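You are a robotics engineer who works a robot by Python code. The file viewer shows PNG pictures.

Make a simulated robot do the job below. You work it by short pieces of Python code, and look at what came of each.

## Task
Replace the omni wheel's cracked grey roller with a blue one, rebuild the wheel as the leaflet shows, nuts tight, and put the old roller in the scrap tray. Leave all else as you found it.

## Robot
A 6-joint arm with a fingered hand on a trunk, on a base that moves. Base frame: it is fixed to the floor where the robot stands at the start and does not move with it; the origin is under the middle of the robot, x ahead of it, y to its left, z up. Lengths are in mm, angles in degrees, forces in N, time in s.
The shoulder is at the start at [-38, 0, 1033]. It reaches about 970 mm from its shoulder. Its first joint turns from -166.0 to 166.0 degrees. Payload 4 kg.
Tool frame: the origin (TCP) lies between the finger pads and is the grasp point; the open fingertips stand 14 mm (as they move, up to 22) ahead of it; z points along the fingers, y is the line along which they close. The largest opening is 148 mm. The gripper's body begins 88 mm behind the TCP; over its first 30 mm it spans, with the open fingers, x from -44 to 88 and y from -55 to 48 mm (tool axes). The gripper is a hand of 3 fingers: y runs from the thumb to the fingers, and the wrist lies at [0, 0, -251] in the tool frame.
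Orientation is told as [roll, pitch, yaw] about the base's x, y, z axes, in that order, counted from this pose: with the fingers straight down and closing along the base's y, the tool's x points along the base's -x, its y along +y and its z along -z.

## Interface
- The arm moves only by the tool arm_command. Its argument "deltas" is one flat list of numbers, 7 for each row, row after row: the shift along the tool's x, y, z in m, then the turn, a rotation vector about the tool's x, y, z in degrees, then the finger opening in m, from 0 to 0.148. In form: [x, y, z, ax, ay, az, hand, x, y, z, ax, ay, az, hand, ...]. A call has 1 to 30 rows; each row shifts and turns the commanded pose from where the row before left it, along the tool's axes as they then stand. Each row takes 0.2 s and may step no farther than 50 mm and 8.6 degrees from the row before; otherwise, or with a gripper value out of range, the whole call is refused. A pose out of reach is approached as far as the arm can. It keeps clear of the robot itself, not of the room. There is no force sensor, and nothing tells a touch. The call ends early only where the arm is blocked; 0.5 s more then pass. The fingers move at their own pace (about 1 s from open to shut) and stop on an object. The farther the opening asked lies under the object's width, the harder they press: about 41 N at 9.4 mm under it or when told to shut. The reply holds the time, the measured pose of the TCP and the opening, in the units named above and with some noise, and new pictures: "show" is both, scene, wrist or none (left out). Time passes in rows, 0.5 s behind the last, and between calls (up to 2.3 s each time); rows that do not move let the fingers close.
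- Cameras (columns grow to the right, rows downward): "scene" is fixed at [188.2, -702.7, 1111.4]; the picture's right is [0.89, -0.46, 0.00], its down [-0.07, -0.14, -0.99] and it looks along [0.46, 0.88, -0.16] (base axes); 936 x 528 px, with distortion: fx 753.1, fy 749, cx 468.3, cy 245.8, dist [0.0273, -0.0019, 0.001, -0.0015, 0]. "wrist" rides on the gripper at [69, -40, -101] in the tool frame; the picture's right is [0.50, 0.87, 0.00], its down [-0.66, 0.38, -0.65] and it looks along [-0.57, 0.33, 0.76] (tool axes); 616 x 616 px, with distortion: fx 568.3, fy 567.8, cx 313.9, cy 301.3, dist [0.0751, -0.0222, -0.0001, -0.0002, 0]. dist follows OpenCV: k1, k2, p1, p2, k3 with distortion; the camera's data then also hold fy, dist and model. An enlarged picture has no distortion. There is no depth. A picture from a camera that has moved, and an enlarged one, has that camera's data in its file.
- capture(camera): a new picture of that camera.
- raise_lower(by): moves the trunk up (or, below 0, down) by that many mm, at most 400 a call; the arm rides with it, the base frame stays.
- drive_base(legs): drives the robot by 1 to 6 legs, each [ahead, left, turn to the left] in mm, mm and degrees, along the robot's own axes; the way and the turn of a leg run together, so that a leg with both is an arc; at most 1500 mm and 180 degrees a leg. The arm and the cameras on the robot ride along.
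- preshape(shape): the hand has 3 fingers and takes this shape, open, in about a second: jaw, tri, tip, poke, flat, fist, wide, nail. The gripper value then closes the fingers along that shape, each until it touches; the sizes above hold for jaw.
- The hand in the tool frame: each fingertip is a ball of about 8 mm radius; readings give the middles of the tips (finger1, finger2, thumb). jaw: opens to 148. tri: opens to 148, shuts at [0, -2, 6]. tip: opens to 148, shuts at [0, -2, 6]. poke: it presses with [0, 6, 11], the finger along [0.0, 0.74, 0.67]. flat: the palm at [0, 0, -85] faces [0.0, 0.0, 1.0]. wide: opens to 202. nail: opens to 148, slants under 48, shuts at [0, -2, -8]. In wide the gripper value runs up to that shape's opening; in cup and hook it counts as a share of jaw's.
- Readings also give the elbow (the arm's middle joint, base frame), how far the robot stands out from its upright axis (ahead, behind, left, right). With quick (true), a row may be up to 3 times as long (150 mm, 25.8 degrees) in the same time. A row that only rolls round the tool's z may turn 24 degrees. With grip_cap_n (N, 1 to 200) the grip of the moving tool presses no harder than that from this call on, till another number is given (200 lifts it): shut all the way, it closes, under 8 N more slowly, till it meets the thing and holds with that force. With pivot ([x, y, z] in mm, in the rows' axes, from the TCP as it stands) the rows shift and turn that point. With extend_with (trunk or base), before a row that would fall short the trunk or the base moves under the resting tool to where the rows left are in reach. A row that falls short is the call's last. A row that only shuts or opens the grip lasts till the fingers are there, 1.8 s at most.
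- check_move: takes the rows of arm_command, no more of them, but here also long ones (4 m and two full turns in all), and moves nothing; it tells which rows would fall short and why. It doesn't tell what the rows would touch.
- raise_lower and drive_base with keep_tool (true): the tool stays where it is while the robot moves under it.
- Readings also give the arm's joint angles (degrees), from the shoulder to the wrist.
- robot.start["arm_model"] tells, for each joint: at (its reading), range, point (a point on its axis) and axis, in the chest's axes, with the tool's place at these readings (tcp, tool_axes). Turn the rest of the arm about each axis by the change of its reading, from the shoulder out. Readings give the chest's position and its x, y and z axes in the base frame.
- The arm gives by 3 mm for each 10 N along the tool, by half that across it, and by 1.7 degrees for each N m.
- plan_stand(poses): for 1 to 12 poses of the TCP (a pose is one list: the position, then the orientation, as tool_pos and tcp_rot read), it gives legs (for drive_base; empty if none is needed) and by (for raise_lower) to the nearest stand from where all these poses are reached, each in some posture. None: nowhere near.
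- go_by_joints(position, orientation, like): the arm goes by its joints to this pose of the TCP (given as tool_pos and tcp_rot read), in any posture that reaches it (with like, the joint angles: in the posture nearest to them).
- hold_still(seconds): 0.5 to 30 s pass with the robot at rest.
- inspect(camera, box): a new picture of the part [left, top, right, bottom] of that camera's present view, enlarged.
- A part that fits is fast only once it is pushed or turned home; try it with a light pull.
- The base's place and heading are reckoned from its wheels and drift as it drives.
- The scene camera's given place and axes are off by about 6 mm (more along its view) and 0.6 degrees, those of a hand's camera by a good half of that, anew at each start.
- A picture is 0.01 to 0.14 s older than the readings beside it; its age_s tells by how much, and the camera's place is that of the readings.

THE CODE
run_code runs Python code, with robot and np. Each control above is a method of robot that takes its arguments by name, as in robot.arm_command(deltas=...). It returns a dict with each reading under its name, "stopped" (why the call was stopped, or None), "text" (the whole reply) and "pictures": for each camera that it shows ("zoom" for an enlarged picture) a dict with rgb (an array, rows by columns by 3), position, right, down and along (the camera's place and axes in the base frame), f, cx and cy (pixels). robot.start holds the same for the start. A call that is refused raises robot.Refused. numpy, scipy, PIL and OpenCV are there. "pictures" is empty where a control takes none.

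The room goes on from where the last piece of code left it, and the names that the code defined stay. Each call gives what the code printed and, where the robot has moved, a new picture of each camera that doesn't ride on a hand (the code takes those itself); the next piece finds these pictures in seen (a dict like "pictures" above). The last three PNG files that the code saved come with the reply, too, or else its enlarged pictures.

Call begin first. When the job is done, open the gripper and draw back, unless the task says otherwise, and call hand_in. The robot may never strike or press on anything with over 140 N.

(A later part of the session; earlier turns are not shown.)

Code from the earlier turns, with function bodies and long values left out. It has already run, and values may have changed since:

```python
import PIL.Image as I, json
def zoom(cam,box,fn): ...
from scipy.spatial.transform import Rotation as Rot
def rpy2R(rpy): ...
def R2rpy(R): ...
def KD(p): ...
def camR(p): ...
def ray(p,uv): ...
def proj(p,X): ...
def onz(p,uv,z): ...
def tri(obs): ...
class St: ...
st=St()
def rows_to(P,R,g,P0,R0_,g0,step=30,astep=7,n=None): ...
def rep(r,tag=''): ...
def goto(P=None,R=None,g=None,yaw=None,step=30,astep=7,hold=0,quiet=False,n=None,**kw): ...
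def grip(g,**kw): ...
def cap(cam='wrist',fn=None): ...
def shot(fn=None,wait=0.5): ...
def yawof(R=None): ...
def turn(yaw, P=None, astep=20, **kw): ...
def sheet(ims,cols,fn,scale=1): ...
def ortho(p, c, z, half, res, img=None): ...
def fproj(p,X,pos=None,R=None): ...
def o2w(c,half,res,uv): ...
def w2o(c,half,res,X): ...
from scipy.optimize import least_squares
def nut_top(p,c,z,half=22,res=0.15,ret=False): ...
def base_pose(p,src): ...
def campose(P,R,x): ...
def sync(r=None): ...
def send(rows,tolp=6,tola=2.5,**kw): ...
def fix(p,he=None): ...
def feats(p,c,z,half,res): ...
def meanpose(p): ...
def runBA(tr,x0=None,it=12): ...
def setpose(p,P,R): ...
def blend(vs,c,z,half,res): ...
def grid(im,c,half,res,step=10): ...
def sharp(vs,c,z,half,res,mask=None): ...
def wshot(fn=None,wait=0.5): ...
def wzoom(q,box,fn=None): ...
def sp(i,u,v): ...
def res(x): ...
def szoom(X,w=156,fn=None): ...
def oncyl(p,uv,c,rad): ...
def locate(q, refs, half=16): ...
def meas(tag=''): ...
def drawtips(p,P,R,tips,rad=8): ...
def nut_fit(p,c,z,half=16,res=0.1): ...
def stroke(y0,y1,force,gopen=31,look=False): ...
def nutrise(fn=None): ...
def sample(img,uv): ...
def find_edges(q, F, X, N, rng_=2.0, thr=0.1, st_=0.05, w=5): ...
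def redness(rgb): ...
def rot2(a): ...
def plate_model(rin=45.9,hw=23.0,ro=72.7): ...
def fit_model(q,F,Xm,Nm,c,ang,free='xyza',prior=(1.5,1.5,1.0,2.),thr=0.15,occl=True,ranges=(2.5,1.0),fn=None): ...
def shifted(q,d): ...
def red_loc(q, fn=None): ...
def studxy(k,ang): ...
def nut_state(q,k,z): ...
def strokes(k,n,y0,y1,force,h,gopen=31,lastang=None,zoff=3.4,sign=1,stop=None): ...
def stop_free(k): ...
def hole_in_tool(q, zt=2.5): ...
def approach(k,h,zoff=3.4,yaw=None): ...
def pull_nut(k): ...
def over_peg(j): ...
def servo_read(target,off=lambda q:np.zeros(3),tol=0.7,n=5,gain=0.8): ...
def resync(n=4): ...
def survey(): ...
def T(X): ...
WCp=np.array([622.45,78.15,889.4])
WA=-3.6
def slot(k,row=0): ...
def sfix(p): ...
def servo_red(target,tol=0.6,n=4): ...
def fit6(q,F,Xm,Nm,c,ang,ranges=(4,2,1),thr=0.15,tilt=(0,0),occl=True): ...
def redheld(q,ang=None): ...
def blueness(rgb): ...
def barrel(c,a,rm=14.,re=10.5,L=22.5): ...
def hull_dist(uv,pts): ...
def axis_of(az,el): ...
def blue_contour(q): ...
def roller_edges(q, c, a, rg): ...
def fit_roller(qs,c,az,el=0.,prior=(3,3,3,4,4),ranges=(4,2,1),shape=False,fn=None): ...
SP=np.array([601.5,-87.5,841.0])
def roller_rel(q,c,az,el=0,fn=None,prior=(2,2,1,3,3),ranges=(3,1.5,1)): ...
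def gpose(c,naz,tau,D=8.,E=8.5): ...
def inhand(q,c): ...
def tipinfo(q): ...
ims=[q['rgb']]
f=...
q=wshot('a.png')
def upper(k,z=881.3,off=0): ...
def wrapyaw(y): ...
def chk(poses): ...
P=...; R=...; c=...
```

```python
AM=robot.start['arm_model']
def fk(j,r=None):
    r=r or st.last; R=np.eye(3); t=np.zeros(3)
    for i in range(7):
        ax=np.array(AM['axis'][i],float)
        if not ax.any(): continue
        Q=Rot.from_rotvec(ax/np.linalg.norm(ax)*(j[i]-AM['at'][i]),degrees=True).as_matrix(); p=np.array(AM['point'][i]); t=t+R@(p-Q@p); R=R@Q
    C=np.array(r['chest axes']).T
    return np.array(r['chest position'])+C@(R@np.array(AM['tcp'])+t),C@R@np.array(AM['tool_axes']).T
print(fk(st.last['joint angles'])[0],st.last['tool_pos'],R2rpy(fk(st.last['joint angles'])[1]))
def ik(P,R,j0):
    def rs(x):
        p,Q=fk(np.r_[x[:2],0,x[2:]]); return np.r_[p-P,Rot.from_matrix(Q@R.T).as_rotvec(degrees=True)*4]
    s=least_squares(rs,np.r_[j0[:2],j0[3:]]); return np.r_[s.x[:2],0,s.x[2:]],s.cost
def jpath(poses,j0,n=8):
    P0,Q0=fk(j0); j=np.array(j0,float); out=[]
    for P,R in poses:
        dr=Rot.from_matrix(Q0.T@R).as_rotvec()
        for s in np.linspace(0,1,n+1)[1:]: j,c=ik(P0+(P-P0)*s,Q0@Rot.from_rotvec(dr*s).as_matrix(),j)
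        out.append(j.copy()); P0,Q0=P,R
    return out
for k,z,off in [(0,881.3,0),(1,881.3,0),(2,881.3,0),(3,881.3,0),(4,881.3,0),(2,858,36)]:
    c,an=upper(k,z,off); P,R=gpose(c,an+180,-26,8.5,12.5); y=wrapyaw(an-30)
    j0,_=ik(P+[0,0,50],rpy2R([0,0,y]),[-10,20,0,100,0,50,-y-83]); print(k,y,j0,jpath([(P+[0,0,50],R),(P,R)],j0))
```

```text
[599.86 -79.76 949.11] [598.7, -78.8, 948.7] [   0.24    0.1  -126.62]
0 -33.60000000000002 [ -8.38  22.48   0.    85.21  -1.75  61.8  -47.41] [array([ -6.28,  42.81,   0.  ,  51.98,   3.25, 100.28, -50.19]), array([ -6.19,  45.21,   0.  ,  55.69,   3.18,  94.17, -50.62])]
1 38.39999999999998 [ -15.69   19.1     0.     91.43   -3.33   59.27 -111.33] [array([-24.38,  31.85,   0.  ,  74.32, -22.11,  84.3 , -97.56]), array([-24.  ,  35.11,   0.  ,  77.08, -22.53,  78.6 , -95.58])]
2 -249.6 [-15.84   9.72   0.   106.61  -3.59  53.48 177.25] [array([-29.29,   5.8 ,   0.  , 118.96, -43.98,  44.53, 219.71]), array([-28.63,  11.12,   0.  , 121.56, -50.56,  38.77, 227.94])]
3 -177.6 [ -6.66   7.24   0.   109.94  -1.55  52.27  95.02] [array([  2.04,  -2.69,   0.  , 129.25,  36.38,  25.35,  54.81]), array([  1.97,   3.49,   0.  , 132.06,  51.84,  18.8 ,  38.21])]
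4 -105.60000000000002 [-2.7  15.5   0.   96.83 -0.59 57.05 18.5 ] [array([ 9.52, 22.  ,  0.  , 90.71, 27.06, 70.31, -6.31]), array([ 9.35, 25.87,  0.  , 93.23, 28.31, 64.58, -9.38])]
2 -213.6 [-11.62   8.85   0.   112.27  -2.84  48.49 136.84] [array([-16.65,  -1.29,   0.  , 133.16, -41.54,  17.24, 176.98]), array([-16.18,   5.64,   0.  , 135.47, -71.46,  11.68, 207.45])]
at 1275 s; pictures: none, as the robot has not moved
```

```python
TAU=26;GD=8.5;GE=12.8
def hover_roller(c,an,h=14):
    P,R=gpose(c,an+180,-TAU,GD,GE); goto(P+[0,0,45],R=R,astep=6,quiet=True); goto(P+[0,0,h],step=12,quiet=True)
def align_roller(c,an,h=0,n=3,tol=0.6,tau=None,fn=None,zprior=0.4):
    tau=TAU if tau is None else tau
    for i in range(n):
        q=wshot(); f=roller_rel(q,c,an+90,prior=(2,2,zprior,2,0.5),fn=fn); P,R=gpose(f[0],f[1]+90,-tau,GD,GE); e=P+[0,0,h]-q['P']; ea=Rot.from_matrix(R@q['R'].T).as_rotvec(degrees=True)
        print('  align',f[0],'az %.1f'%f[1],f[4:],'inhand',inhand(q,f[0]),'e',e,'ea',ea)
        if np.linalg.norm(e)<tol and np.linalg.norm(ea)<0.8: break
        goto(st.P+0.9*e,R=Rot.from_rotvec(ea*(0.8 if np.linalg.norm(ea)>0.5 else 0),degrees=True).as_matrix()@st.R,step=4,quiet=True)
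    return q,f
c,an=upper(4); turn(-105.6); grip(50)
hover_roller(c,an); q,f=align_roller(c,an,h=12,n=2)
q,f=align_roller(c,an,h=1.5,n=3,fn='b.png'); print(tipinfo(q)); I.fromarray(q['rgb']).save('c.png'); szoom(c+[0,0,5],w=156,fn='a.png');
```

```text
grip 48.6 tips [[26.9, 15.6, 5.1], [-26.3, 14.3, 5.0], [1.0, -33.0, 5.9]] pos [597.3, -79.3, 946.5] [0.2, 0.2, -105.7]
  align [636.58  19.84 881.35] az 374.3 (119, 0.06) inhand [15.97  1.14 26.55] e [ 1.19 -0.29 -3.64] ea [-0.16 -0.16 -0.11]
  align [636.81  18.43 880.33] az 374.3 (121, 0.06) inhand [14.08  0.35 24.21] e [ 0.27  0.16 -0.71] ea [-0.18 -0.16 -0.09]
  align [637.52  20.1  881.06] az 374.4 (110, 0.05) inhand [14.23 -0.32 22.9 ] e [ -0.22  -0.7  -10.1 ] ea [-0.16 -0.19 -0.07]
  align [637.34  19.57 881.31] az 374.3 (102, 0.05) inhand [ 8.09 -0.69 15.45] e [-1.09  1.36 -0.7 ] ea [-0.17 -0.16 -0.21]
  align [637.23  18.79 880.48] az 374.2 (98, 0.04) inhand [ 8.85  0.8  13.99] e [0.68 0.45 0.27] ea [-0.16 -0.19 -0.21]
w 48.8 r [32.6 32.2 33. ] z [6.1 6.  6.1]
at 1284 s; pictures: scene, b.png, c.png, a.png
```

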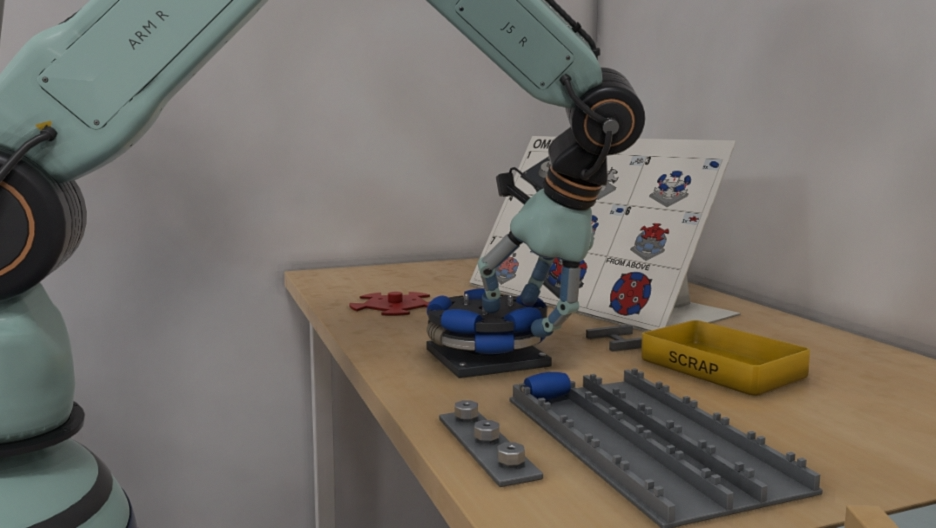

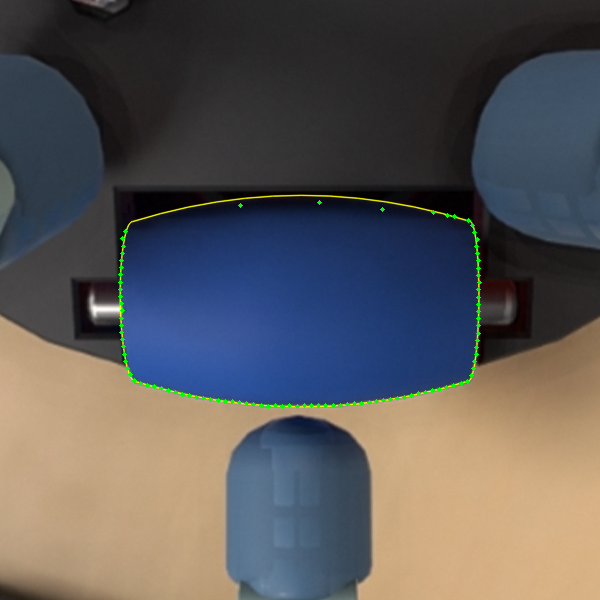

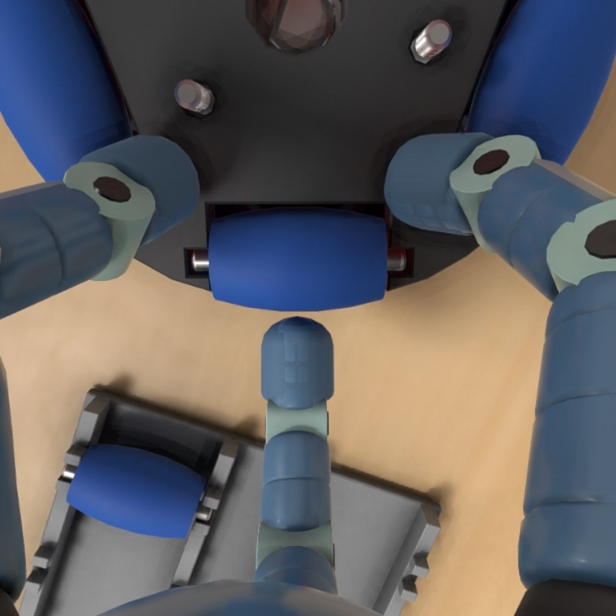

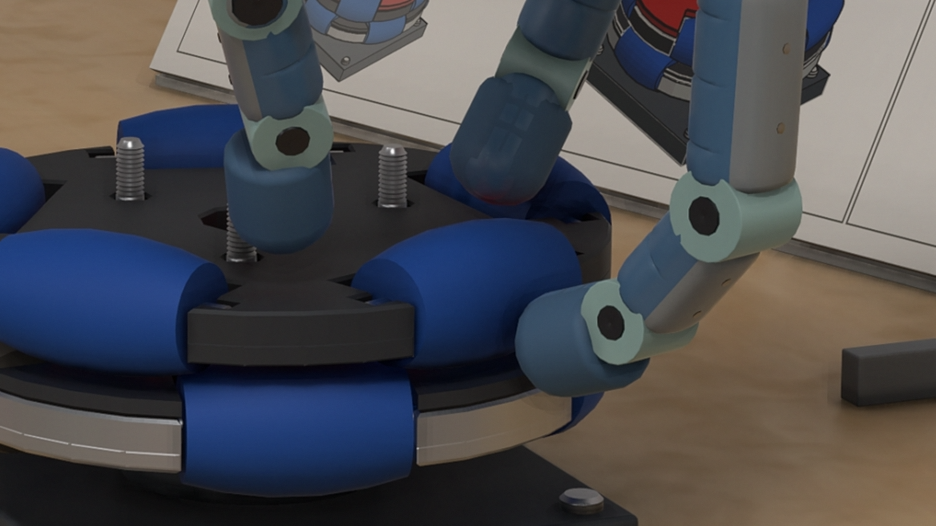

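```python
GE=12.0
q,f=align_roller(c,an,h=0,n=2)
def take_roller(c,an):
    send([[0]*6+[0]],grip_cap_n=6); q=wshot(wait=1); f=roller_rel(q,c,an+90,prior=(2,2,1,2,1)); print('shut',f[0],inhand(q,f[0]),tipinfo(q)); c=f[0]; ih0=inhand(q,c); v=q['R'].T@(c-q['P'])
    for dz in [2,3,5]:
        goto(st.P+[0,0,dz],step=1.5,quiet=True); q=wshot(); f=roller_rel(q,q['P']+q['R']@v,an+90,prior=(2,2,2,3,3)); c=f[0]; v=q['R'].T@(c-q['P']); print('  up',f[0],'az %.1f el %.1f'%f[1:3],inhand(q,c),tipinfo(q))
        assert np.linalg.norm(inhand(q,c)-ih0)<2.2,'slipping'
    st.hv=v; st.ha=q['R'].T@axis_of(f[1],f[2])
    goto(st.P+[0,0,25],step=8,quiet=True); return q
q=take_roller(c,an); q=wshot('b.png'); szoom(c+[0,0,15],w=180,fn='a.png');
```

```text
align [637.3   19.11 881.09] az 374.2 (96, 0.05) inhand [ 8.88 -0.57 13.92] e [-0.73  0.38 -1.9 ] ea [-0.13 -0.21 -0.24]
  align [637.58  18.67 880.89] az 374.3 (88, 0.05) inhand [ 8.92  0.17 12.63] e [ 0.16 -0.03 -0.76] ea [-0.1  -0.12 -0.19]
shut [637.56  19.68 881.59] [ 9.71  0.58 12.19] w 21.8 r [14.3 28.1 15.1] z [4.8 5.7 6.5]
  up [638.1   19.51 879.37] az 373.5 el -0.7 [10.56  0.56 14.98] w 21.2 r [14.  25.9 12.3] z [4.  5.3 5.2]
Traceback (most recent call last):
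  File "code68", line 11, in <module>
    q=take_roller(c,an); q=wshot('b.png'); szoom(c+[0,0,15],w=180,fn='a.png');
  File "code68", line 8, in take_roller
    assert np.linalg.norm(inhand(q,c)-ih0)<2.2,'slipping'
           ^^^^^^^^^^^^^^^^^^^^^^^^^^^^^^^^^^^
AssertionError: slipping
at 1290 s; pictures: scene
```

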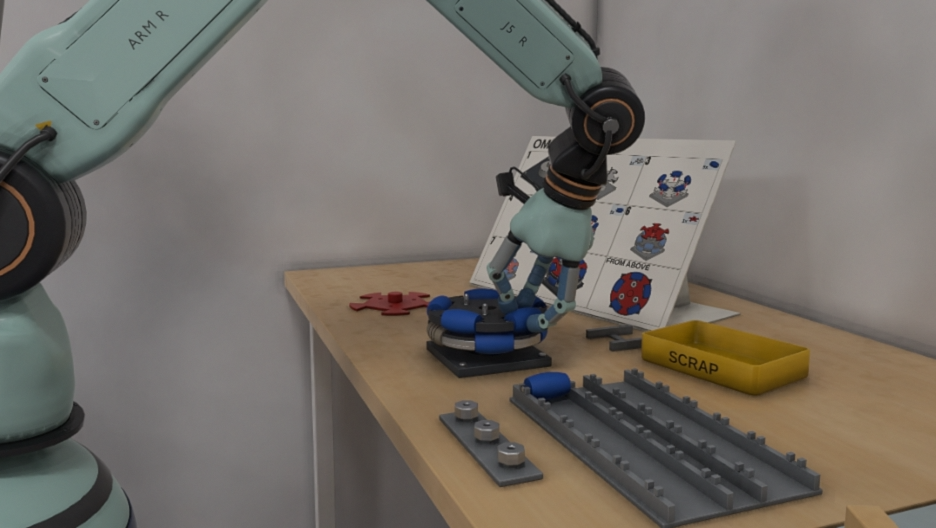

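```python
q=wshot('b.png'); f=roller_rel(q,c,an+90,prior=(2,2,2,3,3),fn='c.png'); print(f,inhand(q,f[0]),q['P'],st.P,tipinfo(q)); szoom(c+[0,0,5],w=130,fn='a.png');
```

```text
(array([638.11,  19.6 , 879.53]), np.float64(373.46063255813226), np.float64(-0.8540413264019601), array([13.9 , 10.5 , 22.05]), 43, 0.05) [10.38  0.48 14.88] [636.98  22.16 897.47] [637.35  22.23 896.75] w 20.5 r [14.  25.9 12.3] z [4.  5.3 5.2]
at 1290 s; pictures: scene, b.png, c.png, a.png
```

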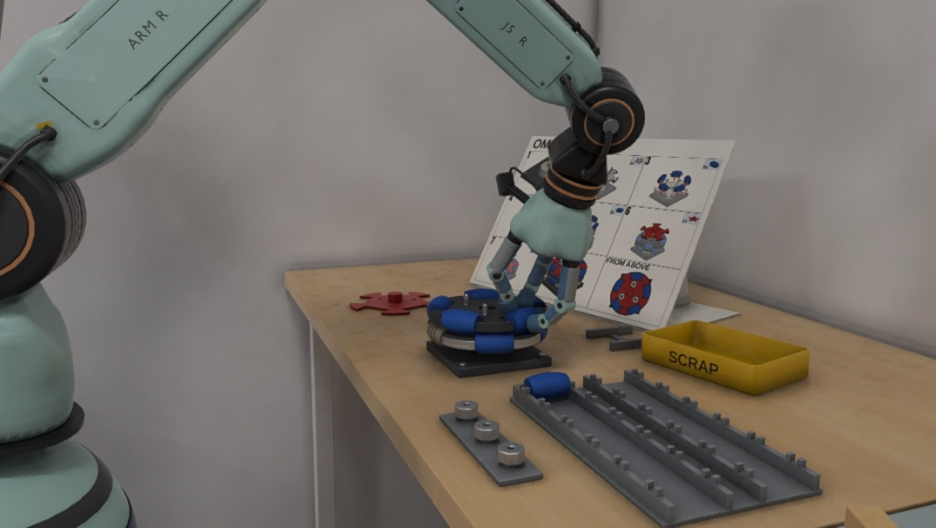

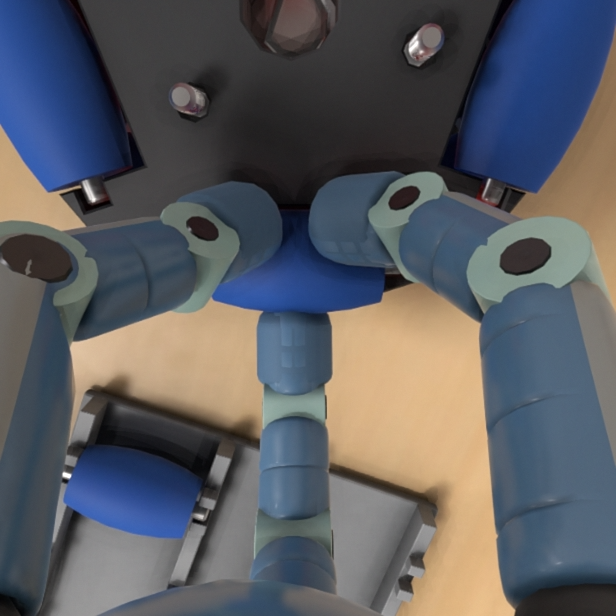

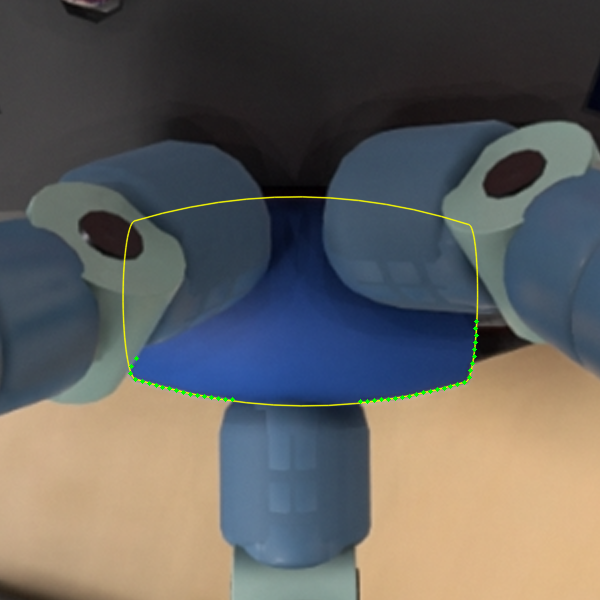

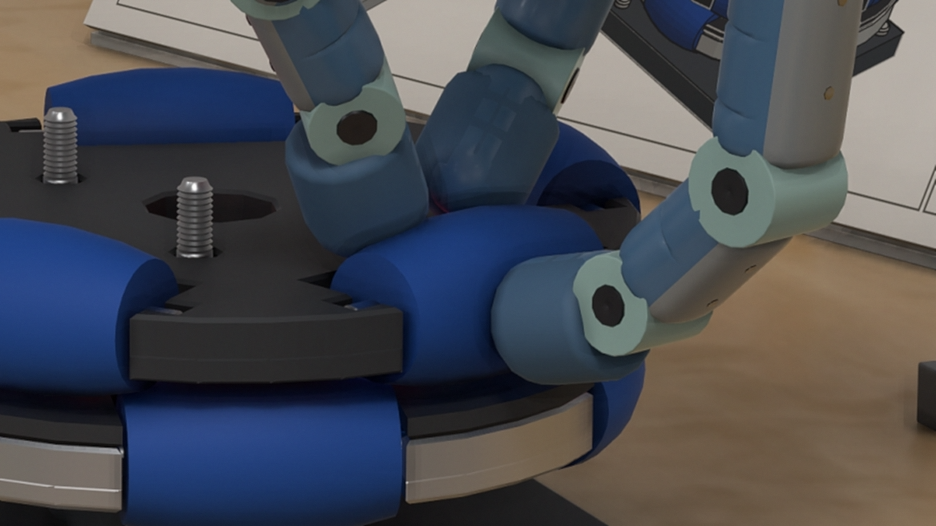

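```python
grip(50); TAU=30; GE=9.0
q,f=align_roller(c,an,h=1.5,n=2); q,f=align_roller(c,an,h=0,n=3)
pa=szoom(c+[0,0,5],w=130)
send([[0]*6+[0]],grip_cap_n=6); q=wshot(wait=1); f=roller_rel(q,c,an+90,prior=(2,2,0.5,2,1)); print('shut',f[0],inhand(q,f[0]),q['P'],tipinfo(q))
pb=szoom(c+[0,0,5],w=130)
goto(st.P+[0,0,3],step=1.5,quiet=True); q=wshot('b.png'); f=roller_rel(q,c+[0,0,2],an+90,prior=(2,2,2,2,1)); print('up',f[0],inhand(q,f[0]),q['P'],tipinfo(q))
pc=szoom(c+[0,0,5],w=130); sheet([pa['rgb'],pb['rgb'],pc['rgb']],2,'a.png')
```

```text
grip 48.9 tips [[27.7, 15.6, 6.2], [-28.6, 16.1, 6.2], [0.3, -33.1, 5.0]] pos [636.6, 22.6, 896.4] [-13.9, 22.3, -108.3]
  align [637.89  20.   880.49] az 374.0 (84, 0.05) inhand [ 9.46  0.2  13.83] e [ 0.08  0.51 -3.04] ea [ 3.73  0.87 -0.45]
  align [638.65  19.63 881.52] az 373.9 (85, 0.06) inhand [ 9.06 -0.49 10.8 ] e [-0.49  0.05 -0.29] ea [ 1.    0.33 -0.14]
  align [637.83  19.97 881.2 ] az 373.9 (76, 0.05) inhand [10.74  0.76 10.09] e [ 1.08 -1.14 -2.07] ea [-0.11  0.01 -0.1 ]
  align [637.98  19.97 879.97] az 373.9 (78, 0.05) inhand [ 8.39 -0.03  8.83] e [-0.    0.03  0.2 ] ea [-0.12  0.09 -0.14]
shut [638.25  19.88 880.92] [ 9.45  0.54 10.04] [636.95  22.78 894.35] w 22.0 r [14.8 28.2 15.2] z [5.2 6.2 6.7]
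up [637.49  18.32 880.25] [10.08  0.32 12.12] [636.52  20.81 895.78] w 18.9 r [13.6 25.2 12.7] z [5.5 4.8 4.9]
at 1299 s; pictures: scene, b.png, a.png
```

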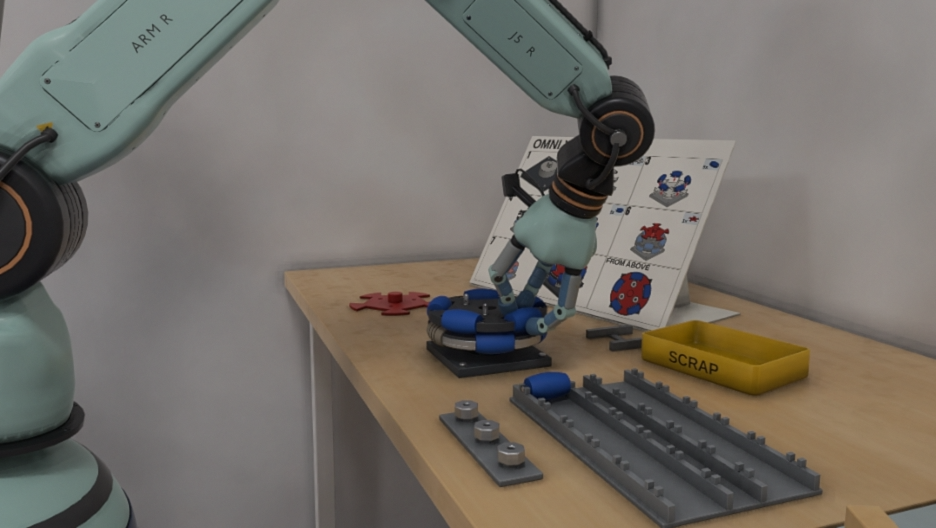

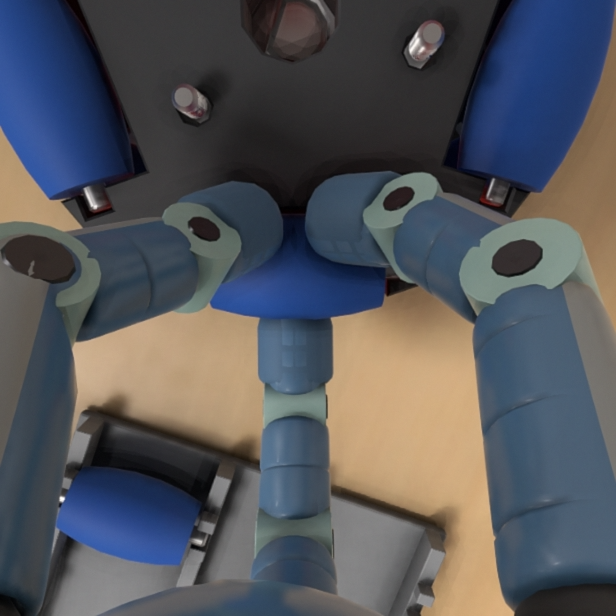

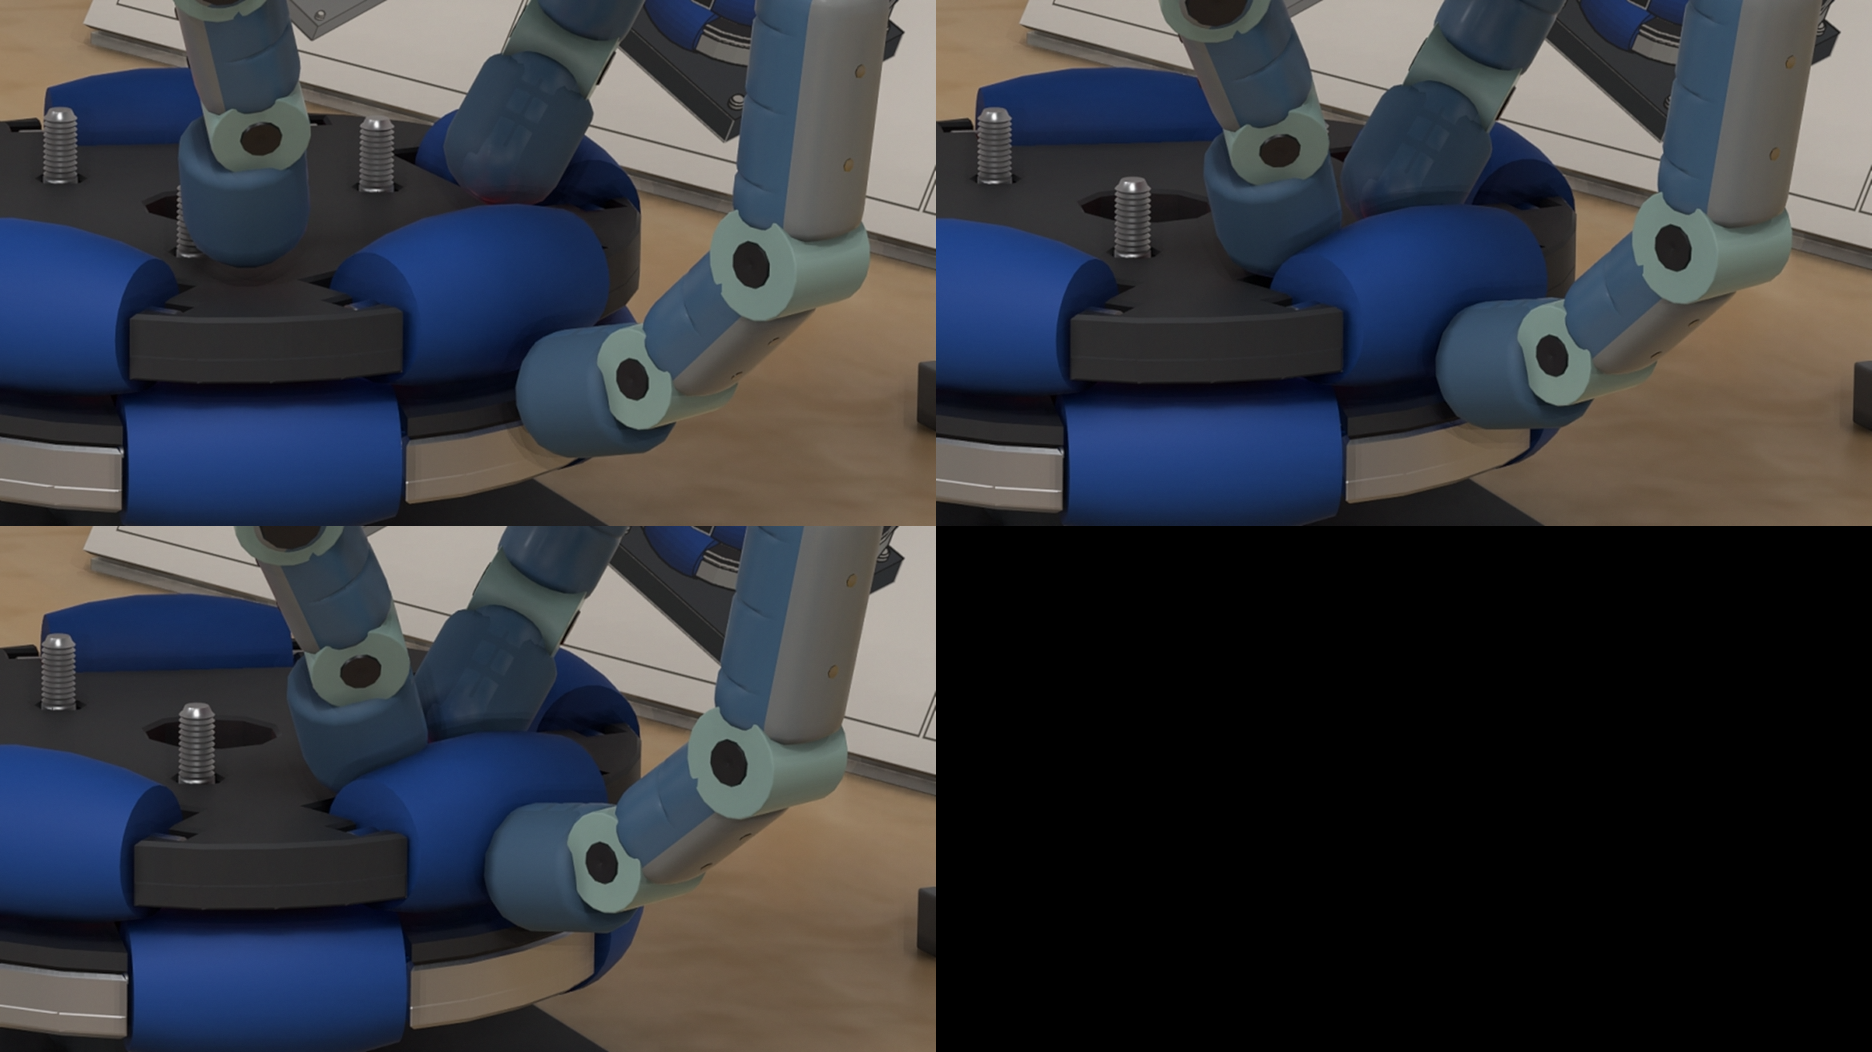

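```python
grip(50); TAU=32; GE=7.5; GD=9.5
q,f=align_roller(c,an,h=1.5,n=2); q,f=align_roller(c,an,h=0,n=3)
ims=[szoom(c+[0,0,5],w=110)['rgb']]; wi=[q['rgb']]
send([[0]*6+[0]],grip_cap_n=6); q=wshot(wait=1); f=roller_rel(q,c,an+90,prior=(2,2,0.5,2,1)); print('shut',f[0],inhand(q,f[0]),q['P'],st.P,tipinfo(q))
ims.append(szoom(c+[0,0,5],w=110)['rgb']); wi.append(q['rgb'])
out=rot2(an)[:,0]
for d in [out*0.6+[0,0,1.5],out*0.3+[0,0,2]]:
    goto(st.P+d,n=2,quiet=True); q=wshot(); f=roller_rel(q,c+[0,0,1],an+90,prior=(2,2,2,2,1)); print('up',f[0],inhand(q,f[0]),q['P'],st.P,tipinfo(q))
    ims.append(szoom(c+[0,0,5],w=110)['rgb']); wi.append(q['rgb'])
sheet(ims,2,'a.png'); sheet([w[100:400,150:450] for w in wi],4,'b.png',1.5)
```

```text
grip 49.4 tips [[27.8, 15.8, 5.4], [-29.1, 17.2, 5.6], [0.5, -32.9, 5.5]] pos [636.7, 21.0, 896.4] [-16.1, 25.8, -109.6]
  align [637.38  18.13 880.85] az 374.7 (95, 0.04) inhand [ 9.93  0.15 11.46] e [-0.18  1.21 -1.99] ea [1.89 0.55 0.67]
  align [636.8   19.   881.32] az 374.7 (95, 0.05) inhand [9.38 0.2  9.46] e [-0.07  1.06 -0.08] ea [0.42 0.15 0.22]
  align [637.82  18.9  881.64] az 374.6 (95, 0.05) inhand [10.86  0.47  8.77] e [ 0.48 -0.41 -1.79] ea [ 0.28 -0.38  0.21]
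  align [637.1   18.33 881.26] az 374.6 (101, 0.05) inhand [ 9.26 -0.61  7.33] e [-0.57 -0.03  0.27] ea [-0.1   0.19 -0.11]
  align [637.07  18.36 881.3 ] az 374.7 (93, 0.05) inhand [ 9.23 -0.64  7.35] e [-0.61  0.    0.26] ea [-0.1   0.19 -0.1 ]
shut [637.43  20.97 881.01] [ 9.57 -0.47 10.52] [637.13  23.47 895.02] [637.08  23.35 891.9 ] w 25.0 r [15.2 28.7 20.9] z [6.5 7.1 6.3]
up [635.31  19.61 882.4 ] [ 8.84 -1.51 10.55] [636.22  21.83 896.04] [637.23  22.77 893.4 ] w 20.0 r [ 8.6 24.6 14.8] z [4.2 5.2 4.9]
up [634.16  19.   882.92] [10.07 -2.56 12.01] [636.04  21.75 898.44] [637.3   22.47 895.4 ] w 20.9 r [ 7.4 25.8 16. ] z [4.8 5.9 3.8]
at 1310 s; pictures: scene, a.png, b.png
```

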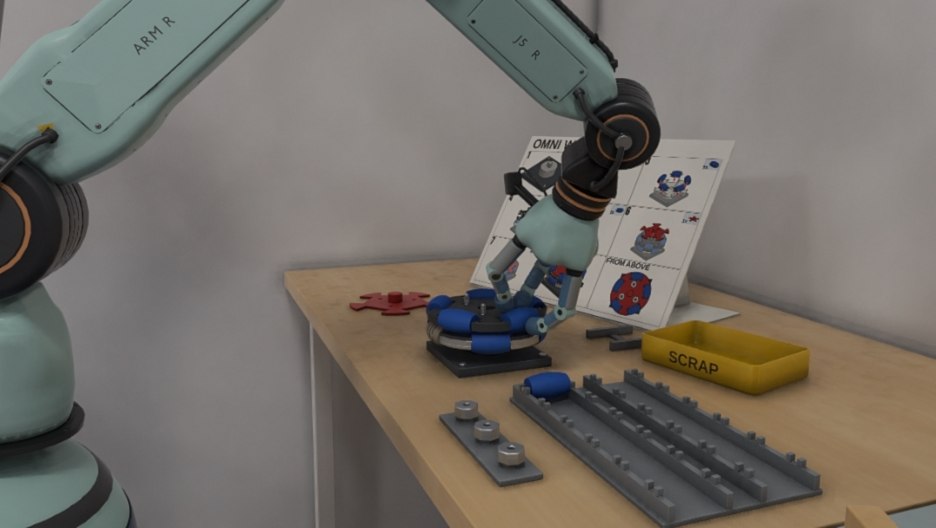

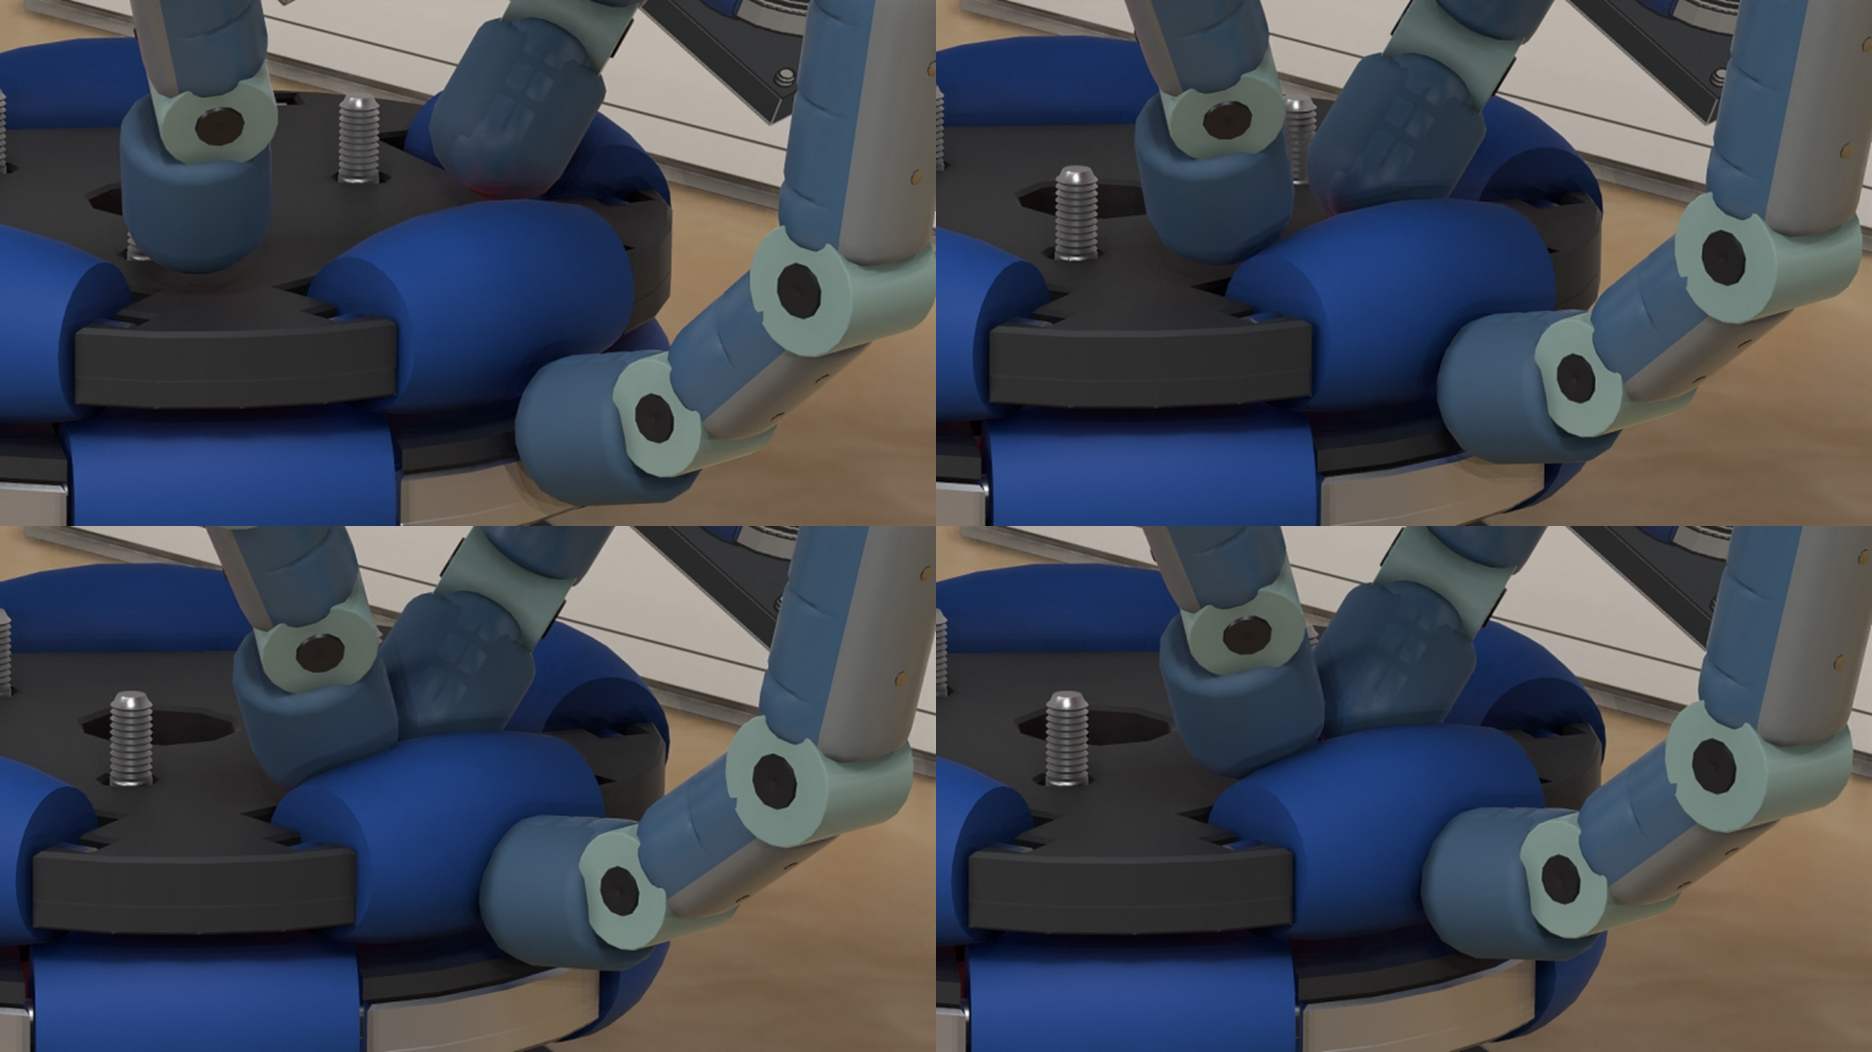

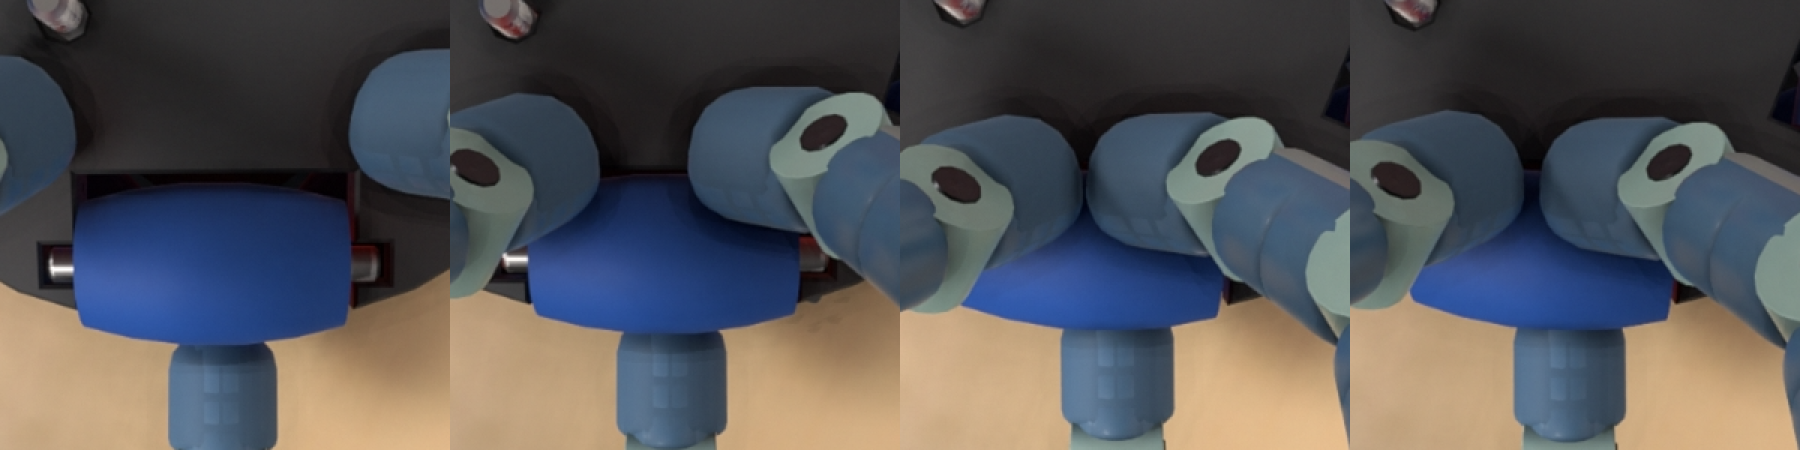

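```python
ims=[]
for i in range(4):
    goto(st.P+[0,0,1.5],n=2,quiet=True); q=wshot(); f=roller_rel(q,f[0]+[0,0,1],f[1],prior=(2,2,2,2,1)); print('up',f[0],inhand(q,f[0]),q['P'],st.P,tipinfo(q))
    ims.append(szoom(c+[0,0,5],w=110)['rgb'])
    if np.hypot(*q['tips'].T[:2])[1]<20: break
sheet(ims,2,'a.png'); I.fromarray(q['rgb']).save('b.png')
```

```text
up [632.88  19.78 881.95] [11.52 -4.15 13.23] [636.13  23.48 899.29] [637.3   22.47 896.9 ] w 21.0 r [ 7.1 25.8 16. ] z [5.6 6.1 3.8]
up [633.69  18.27 881.13] [11.81 -4.27 13.83] [637.07  21.93 899.14] [637.3   22.47 898.4 ] w 21.0 r [ 7.1 25.8 16. ] z [5.6 6.1 3.8]
up [633.73  18.52 882.2 ] [11.05 -4.16 13.04] [637.07  21.93 899.14] [637.3   22.47 899.9 ] w 21.0 r [ 7.1 25.8 16. ] z [5.6 6.1 3.8]
up [632.6   18.54 885.08] [10.77 -4.58 13.14] [636.42  21.8  901.94] [637.3   22.47 901.4 ] w 20.9 r [ 7.2 25.1 16. ] z [5.  5.9 3.8]
at 1315 s; pictures: scene, a.png, b.png
```

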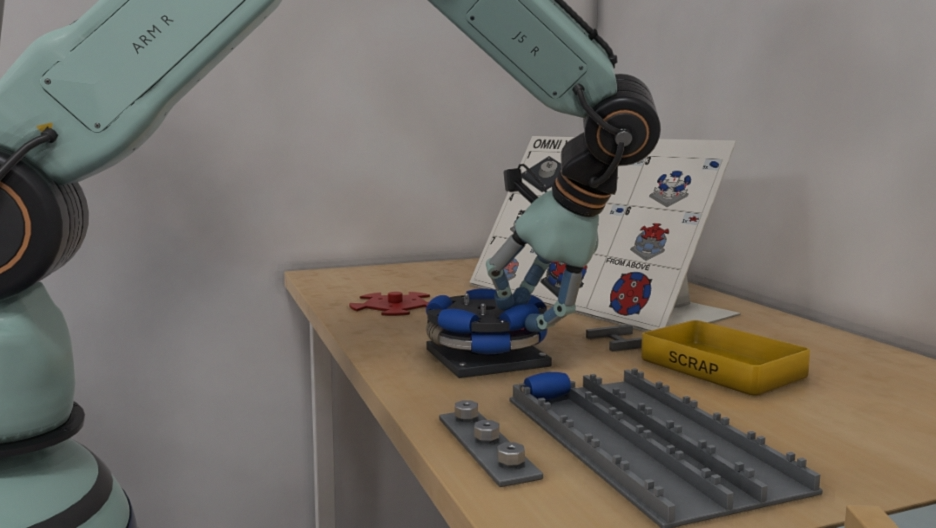

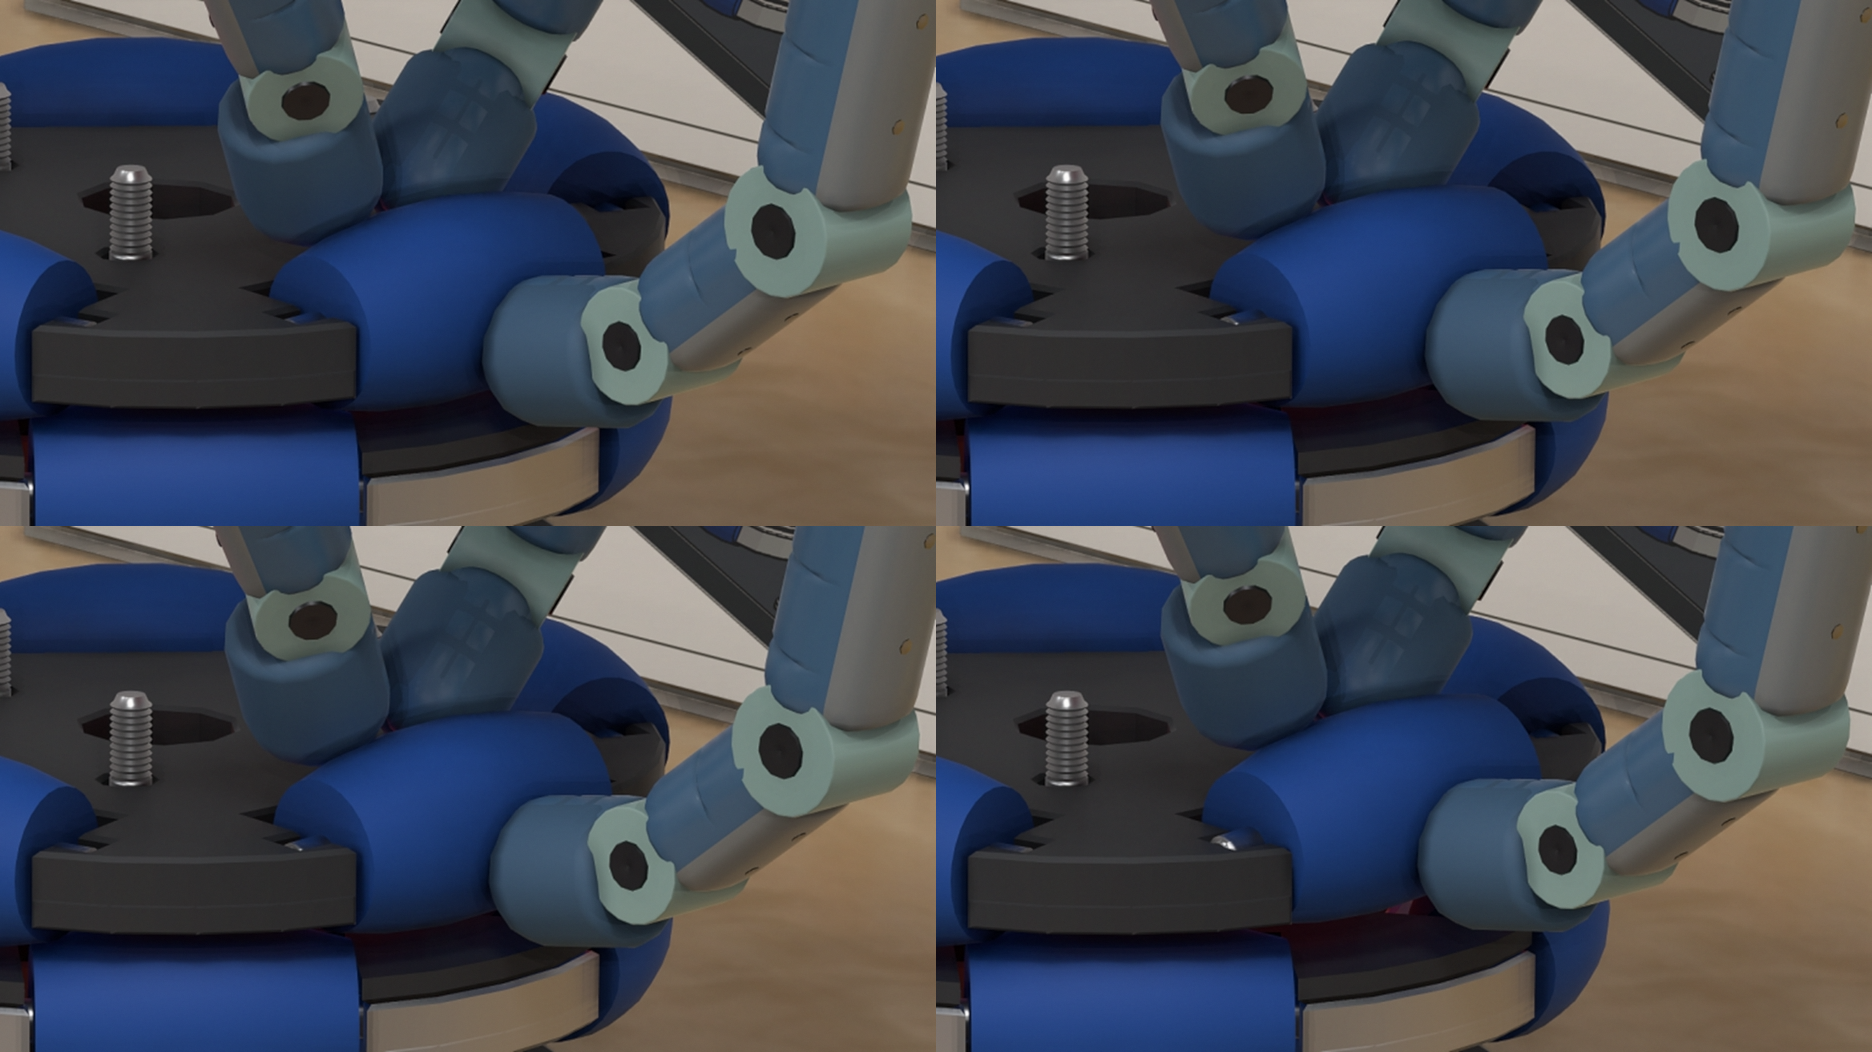

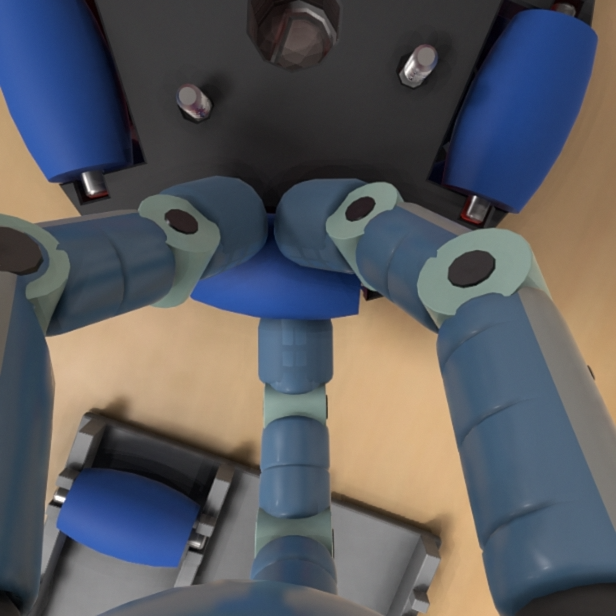

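```python
goto(st.P+[0,0,-2.5],n=3,quiet=True); grip(50)
TAU=34; GE=10.2; GD=9.0
q=wshot(); f=roller_rel(q,c+[-4,0,0],an+86,prior=(3,3,0.4,3,0.5),ranges=(4,2,1)); print(f); c=np.r_[f[0][:2],881.3]; an=f[1]-90
q,f=align_roller(c,an,h=1.5,n=2); q,f=align_roller(c,an,h=0,n=4,tol=0.5)
ims=[szoom(c+[0,0,5],w=110)['rgb']]; print(q['P'],st.P)
send([[0]*6+[0]],grip_cap_n=6); r=st.last; print(r['tool_pos'],r['grip_width'],r['fingertips'])
ims.append(szoom(c+[0,0,5],w=110)['rgb'])
goto(st.P+[0,0,5],n=3,quiet=True); q=wshot(); f=roller_rel(q,c+[0,0,4],an+90,prior=(2,2,2,2,1)); print('up',f[0],inhand(q,f[0]),q['P'],st.P,tipinfo(q))
ims.append(szoom(c+[0,0,5],w=110)['rgb']); sheet(ims,2,'a.png'); I.fromarray(q['rgb']).save('b.png')
```

```text
grip 49.5 tips [[28.2, 16.4, 6.2], [-28.2, 17.1, 6.4], [-0.4, -33.5, 6.3]] pos [636.1, 22.9, 897.7] [-17.2, 27.4, -109.4]
(array([633.49,  19.22, 879.97]), np.float64(371.0696449537404), np.float64(-0.22540170105277743), array([13.9 , 10.5 , 22.05]), 104, 0.05)
  align [633.48  19.2  879.9 ] az 371.0 (107, 0.05) inhand [11.35 -4.32 14.4 ] e [-3.93 -1.29 -3.25] ea [ 1.91  0.66 -3.77]
  align [632.41  19.4  881.21] az 371.1 (105, 0.05) inhand [10.33 -1.4  12.39] e [-1.35 -0.22 -1.05] ea [ 0.23  0.09 -0.57]
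  align [632.84  19.34 881.23] az 371.2 (112, 0.05) inhand [ 9.75  0.86 11.9 ] e [ 0.82  0.44 -1.83] ea [ 0.19  0.14 -0.04]
  align [632.92  19.2  881.35] az 371.2 (115, 0.05) inhand [8.   0.37 9.92] e [0.26 0.69 0.79] ea [ 0.18  0.12 -0.01]
  align [632.76  19.7  881.84] az 371.1 (106, 0.06) inhand [ 9.24 -0.32 10.38] e [-0.26 -0.21 -0.28] ea [ 0.23  0.1  -0.11]
[632.69  21.64 895.6 ] [633.52  22.13 894.09]
[631.9, 21.8, 895.7] 24.3 [[15.0, 7.7, 6.3], [-25.8, 15.0, 6.6], [-0.5, -17.8, 6.0]]
up [634.29  19.13 884.86] [10.7   0.43 10.45] [633.25  22.06 899.5 ] [633.52  22.13 899.09] w 23.2 r [14.5 29.8 14.7] z [5.  6.6 6.1]
at 1326 s; pictures: scene, a.png, b.png
```

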